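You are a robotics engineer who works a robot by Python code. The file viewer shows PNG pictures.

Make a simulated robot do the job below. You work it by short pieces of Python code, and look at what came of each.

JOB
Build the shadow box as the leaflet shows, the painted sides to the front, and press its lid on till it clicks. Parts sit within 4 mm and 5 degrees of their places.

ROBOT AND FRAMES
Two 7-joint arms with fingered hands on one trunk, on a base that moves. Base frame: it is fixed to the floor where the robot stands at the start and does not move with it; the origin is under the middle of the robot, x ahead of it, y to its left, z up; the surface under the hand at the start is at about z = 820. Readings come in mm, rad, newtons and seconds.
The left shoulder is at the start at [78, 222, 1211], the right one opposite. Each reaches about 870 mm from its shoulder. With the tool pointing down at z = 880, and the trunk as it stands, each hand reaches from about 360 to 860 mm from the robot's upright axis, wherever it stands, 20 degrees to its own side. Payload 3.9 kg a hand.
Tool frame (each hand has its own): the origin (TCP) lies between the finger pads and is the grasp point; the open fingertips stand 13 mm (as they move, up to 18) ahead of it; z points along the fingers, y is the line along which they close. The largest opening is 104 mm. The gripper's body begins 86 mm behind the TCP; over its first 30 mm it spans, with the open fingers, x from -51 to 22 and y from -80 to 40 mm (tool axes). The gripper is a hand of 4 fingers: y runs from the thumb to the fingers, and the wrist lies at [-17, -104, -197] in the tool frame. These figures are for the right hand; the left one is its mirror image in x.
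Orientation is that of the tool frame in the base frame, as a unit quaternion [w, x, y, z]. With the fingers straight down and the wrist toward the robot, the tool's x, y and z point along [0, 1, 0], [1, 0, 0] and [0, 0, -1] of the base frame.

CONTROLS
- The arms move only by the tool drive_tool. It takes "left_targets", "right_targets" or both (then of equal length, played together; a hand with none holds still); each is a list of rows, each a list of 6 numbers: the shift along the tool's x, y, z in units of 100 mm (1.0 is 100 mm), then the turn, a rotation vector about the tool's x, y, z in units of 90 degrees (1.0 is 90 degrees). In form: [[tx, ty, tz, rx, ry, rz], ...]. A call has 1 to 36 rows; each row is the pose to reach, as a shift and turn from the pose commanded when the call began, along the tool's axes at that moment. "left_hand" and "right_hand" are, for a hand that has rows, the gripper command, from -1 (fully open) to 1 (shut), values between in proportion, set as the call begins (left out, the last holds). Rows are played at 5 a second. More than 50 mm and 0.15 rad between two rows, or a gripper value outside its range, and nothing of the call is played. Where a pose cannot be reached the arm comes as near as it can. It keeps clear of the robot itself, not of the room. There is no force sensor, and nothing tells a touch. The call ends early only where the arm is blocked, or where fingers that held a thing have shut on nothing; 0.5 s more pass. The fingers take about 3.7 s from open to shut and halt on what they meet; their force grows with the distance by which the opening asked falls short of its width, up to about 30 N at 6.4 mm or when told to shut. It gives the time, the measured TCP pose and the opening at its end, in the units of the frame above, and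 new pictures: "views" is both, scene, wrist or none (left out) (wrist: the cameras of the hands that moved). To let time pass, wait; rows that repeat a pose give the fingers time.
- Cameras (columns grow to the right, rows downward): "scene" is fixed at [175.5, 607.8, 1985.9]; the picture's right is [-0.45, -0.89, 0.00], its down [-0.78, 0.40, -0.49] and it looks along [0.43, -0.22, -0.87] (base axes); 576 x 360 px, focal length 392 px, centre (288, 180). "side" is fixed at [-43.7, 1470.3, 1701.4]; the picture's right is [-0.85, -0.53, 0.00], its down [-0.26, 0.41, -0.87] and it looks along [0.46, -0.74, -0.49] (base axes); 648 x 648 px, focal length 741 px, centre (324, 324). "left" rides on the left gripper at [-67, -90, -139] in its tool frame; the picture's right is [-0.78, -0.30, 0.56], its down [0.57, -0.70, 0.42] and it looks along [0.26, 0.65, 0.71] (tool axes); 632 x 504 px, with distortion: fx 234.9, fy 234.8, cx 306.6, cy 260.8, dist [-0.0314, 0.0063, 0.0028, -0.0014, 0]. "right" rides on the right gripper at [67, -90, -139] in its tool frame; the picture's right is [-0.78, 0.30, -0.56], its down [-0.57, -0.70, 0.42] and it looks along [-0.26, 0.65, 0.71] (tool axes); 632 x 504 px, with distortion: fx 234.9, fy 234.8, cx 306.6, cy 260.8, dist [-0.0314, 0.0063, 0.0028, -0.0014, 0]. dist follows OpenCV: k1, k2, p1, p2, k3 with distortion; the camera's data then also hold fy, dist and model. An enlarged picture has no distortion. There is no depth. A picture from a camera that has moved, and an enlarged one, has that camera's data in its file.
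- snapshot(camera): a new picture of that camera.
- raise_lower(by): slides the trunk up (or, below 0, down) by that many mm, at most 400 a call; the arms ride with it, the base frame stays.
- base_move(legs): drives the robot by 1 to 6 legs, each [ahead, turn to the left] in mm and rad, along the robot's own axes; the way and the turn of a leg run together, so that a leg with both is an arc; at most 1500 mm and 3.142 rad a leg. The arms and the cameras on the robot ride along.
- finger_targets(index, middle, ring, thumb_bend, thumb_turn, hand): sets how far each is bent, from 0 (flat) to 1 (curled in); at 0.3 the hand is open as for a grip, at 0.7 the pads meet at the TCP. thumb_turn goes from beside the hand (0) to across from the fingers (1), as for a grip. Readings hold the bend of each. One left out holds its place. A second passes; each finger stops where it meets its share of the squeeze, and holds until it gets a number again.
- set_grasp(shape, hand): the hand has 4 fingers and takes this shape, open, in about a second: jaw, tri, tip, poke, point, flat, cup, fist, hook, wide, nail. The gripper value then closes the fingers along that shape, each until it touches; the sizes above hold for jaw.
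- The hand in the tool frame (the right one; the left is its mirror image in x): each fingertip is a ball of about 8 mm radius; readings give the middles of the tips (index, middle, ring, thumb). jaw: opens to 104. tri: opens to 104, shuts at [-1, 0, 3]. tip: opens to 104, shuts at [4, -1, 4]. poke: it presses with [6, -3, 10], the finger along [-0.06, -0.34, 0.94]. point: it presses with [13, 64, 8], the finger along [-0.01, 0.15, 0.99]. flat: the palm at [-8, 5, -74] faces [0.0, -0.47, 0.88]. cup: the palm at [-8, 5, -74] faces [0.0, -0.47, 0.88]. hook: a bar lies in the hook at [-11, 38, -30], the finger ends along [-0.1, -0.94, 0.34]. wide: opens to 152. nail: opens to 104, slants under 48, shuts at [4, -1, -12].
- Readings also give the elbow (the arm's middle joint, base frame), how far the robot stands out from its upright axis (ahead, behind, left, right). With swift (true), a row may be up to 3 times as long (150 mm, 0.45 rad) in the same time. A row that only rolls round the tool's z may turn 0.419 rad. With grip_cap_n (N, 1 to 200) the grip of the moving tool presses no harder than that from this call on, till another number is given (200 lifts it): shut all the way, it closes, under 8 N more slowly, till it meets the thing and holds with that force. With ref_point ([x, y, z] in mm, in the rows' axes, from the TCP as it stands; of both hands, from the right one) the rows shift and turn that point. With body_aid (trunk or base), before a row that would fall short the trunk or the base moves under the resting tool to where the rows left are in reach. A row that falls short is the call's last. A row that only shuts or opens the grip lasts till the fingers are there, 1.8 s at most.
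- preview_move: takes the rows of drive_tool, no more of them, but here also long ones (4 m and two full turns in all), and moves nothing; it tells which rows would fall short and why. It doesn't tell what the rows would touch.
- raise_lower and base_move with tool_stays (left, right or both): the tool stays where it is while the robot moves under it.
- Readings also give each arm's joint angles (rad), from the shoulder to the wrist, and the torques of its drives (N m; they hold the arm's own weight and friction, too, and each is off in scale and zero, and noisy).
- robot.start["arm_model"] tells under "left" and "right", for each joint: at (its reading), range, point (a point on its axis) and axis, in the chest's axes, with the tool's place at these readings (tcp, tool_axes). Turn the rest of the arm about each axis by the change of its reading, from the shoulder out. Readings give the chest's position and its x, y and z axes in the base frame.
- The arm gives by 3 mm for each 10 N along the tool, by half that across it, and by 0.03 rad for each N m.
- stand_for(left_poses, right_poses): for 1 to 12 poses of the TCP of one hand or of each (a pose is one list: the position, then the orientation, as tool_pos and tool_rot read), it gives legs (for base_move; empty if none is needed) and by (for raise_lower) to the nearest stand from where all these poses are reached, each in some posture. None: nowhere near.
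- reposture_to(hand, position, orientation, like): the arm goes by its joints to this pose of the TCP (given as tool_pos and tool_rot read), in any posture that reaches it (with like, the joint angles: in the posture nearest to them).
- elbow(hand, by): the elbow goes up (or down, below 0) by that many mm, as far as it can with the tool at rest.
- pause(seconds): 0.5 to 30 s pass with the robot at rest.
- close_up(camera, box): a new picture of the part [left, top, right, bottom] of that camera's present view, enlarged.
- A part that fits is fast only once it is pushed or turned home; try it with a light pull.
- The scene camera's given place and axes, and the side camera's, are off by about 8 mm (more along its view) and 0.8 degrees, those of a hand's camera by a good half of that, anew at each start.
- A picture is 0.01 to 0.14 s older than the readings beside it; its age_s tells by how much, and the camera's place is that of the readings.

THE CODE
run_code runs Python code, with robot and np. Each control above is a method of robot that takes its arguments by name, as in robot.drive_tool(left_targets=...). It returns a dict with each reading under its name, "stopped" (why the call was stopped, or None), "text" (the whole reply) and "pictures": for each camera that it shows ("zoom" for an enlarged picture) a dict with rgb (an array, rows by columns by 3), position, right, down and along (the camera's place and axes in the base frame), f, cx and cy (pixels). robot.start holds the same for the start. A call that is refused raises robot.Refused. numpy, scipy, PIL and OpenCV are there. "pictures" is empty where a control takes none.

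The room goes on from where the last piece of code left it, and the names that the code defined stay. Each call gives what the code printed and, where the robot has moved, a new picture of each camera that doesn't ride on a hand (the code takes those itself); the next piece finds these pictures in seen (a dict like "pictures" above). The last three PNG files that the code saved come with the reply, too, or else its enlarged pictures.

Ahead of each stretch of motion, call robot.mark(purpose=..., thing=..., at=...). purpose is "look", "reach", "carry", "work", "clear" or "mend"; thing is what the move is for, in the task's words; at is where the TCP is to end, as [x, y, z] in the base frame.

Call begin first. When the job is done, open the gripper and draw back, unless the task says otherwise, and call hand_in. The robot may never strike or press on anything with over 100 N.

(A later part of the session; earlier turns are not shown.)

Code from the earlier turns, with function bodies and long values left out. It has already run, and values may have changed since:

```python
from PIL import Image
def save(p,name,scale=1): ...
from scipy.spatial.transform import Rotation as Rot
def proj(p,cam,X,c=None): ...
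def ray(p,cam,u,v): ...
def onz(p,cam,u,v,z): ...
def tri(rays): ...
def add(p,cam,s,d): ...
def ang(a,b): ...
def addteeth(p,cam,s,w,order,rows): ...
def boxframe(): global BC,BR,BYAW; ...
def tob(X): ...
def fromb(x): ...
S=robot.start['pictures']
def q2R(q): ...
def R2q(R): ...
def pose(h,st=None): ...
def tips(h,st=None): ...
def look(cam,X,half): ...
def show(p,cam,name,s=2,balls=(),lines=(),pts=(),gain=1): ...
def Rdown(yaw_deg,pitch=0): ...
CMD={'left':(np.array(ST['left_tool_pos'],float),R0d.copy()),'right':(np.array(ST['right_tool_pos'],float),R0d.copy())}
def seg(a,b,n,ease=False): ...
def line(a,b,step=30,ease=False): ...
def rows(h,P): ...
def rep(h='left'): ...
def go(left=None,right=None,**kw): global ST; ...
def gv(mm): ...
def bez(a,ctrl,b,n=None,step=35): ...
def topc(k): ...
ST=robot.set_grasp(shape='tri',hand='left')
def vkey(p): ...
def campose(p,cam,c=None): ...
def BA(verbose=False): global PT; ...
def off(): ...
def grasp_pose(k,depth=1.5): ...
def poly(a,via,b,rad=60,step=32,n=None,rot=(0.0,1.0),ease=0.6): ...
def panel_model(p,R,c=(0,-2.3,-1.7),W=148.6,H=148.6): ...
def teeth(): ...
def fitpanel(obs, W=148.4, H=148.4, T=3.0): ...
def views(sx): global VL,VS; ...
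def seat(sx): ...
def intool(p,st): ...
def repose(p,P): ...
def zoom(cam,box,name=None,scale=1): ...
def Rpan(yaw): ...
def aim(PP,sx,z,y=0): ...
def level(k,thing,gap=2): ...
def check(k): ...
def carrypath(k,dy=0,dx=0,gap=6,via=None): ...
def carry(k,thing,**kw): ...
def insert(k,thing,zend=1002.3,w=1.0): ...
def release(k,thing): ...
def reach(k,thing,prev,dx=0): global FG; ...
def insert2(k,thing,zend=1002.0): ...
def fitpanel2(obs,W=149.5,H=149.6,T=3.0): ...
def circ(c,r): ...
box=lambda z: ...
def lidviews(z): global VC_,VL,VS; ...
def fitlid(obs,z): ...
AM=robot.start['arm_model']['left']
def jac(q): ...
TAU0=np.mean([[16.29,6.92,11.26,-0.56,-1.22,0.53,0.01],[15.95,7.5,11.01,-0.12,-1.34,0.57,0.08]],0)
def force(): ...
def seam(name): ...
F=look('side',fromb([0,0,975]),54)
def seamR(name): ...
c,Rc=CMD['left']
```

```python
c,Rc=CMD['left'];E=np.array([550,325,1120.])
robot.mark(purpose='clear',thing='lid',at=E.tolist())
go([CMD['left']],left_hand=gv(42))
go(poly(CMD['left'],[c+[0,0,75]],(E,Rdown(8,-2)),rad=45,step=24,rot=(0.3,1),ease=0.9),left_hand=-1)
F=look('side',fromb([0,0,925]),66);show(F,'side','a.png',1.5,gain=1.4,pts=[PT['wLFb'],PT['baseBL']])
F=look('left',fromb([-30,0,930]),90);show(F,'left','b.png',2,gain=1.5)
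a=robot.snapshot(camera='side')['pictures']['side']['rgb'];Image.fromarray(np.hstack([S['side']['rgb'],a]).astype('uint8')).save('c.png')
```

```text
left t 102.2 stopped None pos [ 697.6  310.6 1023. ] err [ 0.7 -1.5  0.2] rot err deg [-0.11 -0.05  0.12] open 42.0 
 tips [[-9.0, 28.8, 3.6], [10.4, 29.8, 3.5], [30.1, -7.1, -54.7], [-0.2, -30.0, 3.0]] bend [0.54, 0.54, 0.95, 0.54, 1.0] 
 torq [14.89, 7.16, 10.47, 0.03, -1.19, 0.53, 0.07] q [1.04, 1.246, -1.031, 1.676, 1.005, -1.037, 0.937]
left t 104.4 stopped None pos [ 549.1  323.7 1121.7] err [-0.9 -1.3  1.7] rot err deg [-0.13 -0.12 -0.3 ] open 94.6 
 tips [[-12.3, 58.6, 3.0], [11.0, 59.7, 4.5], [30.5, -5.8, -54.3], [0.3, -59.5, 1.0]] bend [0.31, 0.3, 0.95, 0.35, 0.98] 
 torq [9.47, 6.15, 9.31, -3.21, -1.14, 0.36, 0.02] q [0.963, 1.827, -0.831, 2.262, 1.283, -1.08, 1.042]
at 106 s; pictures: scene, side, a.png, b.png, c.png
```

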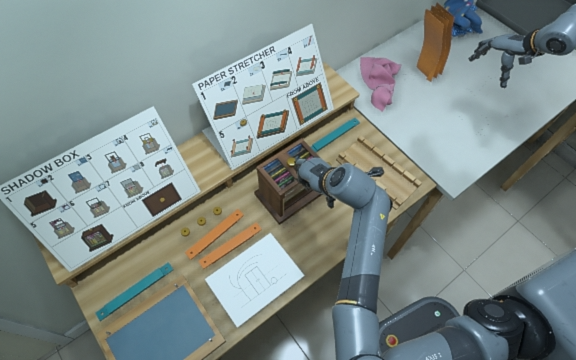

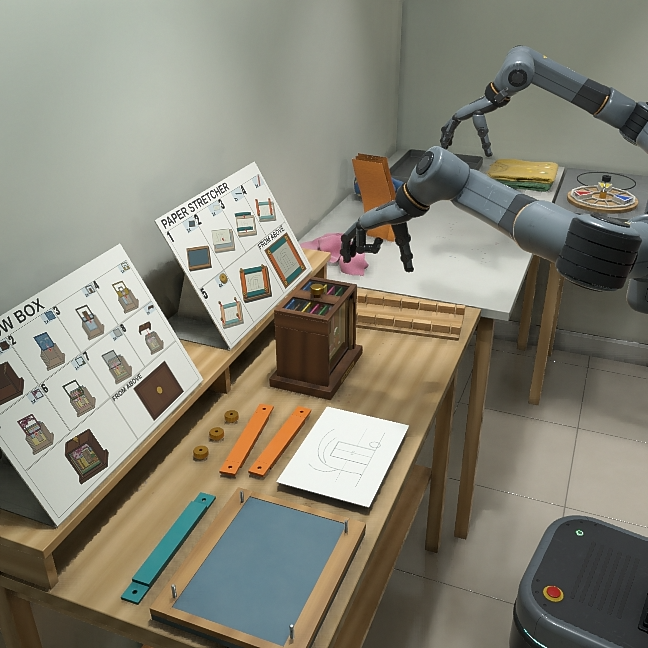

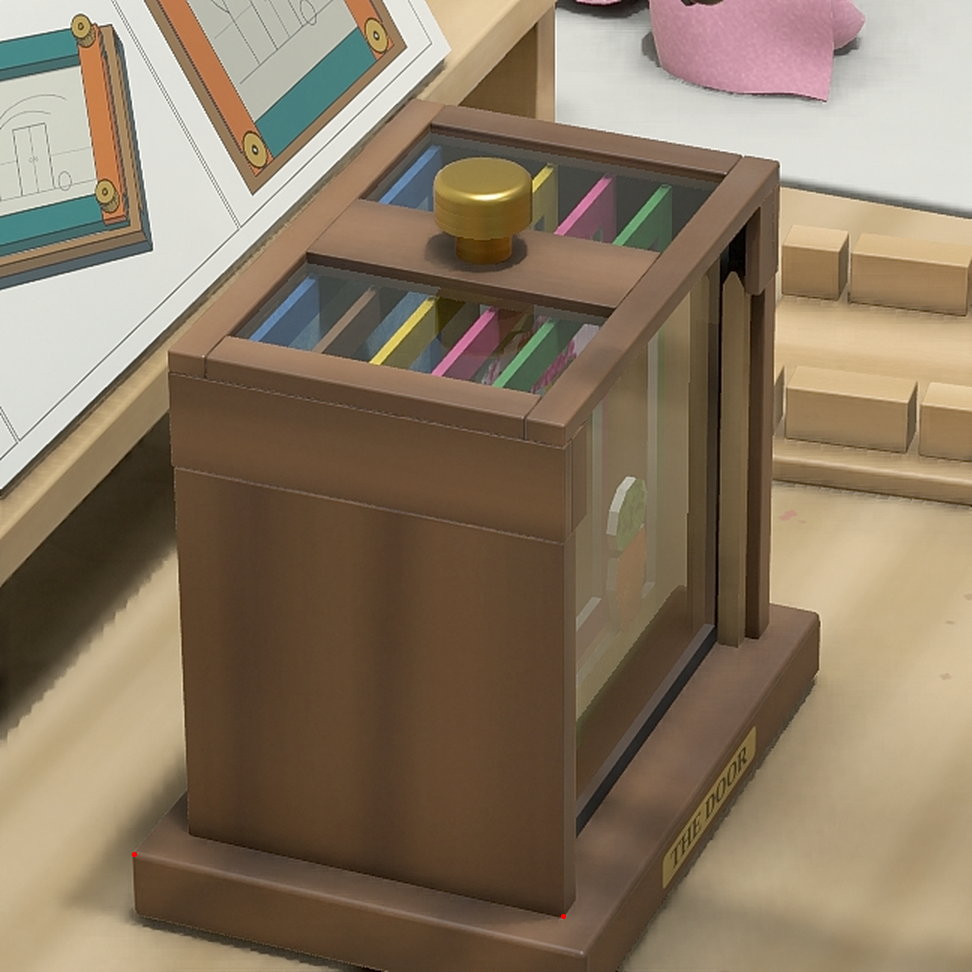

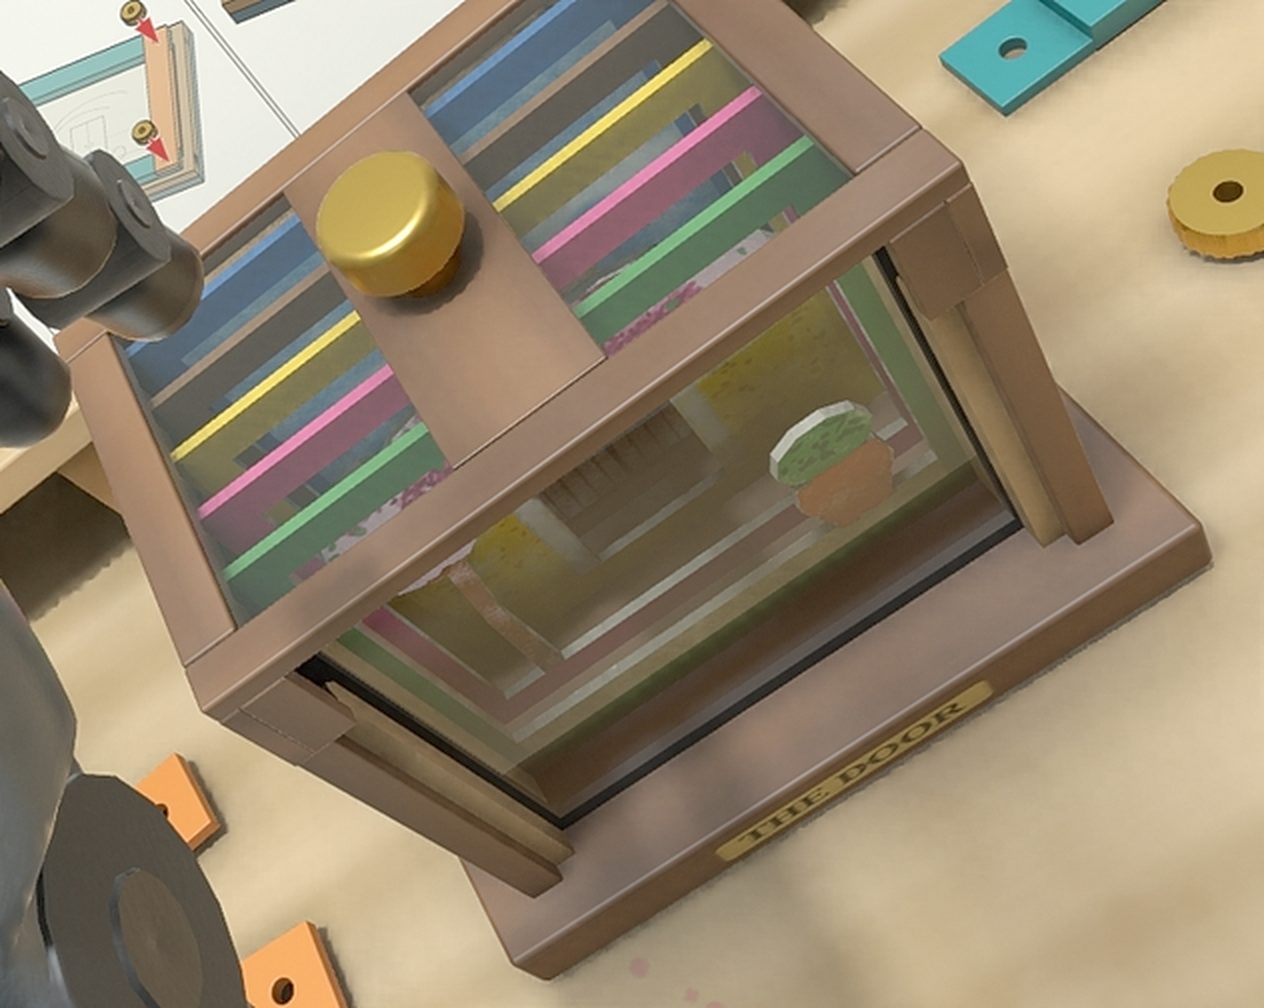

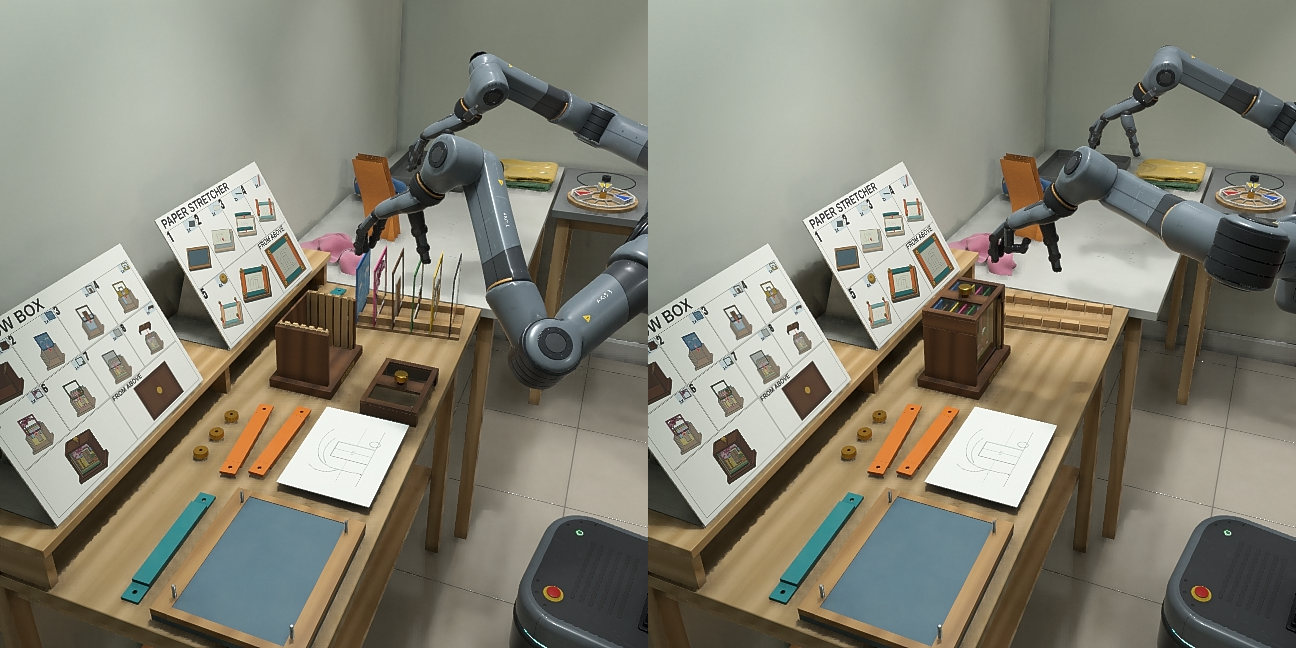

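Request:
hand_in()

```text
Handed in.
```

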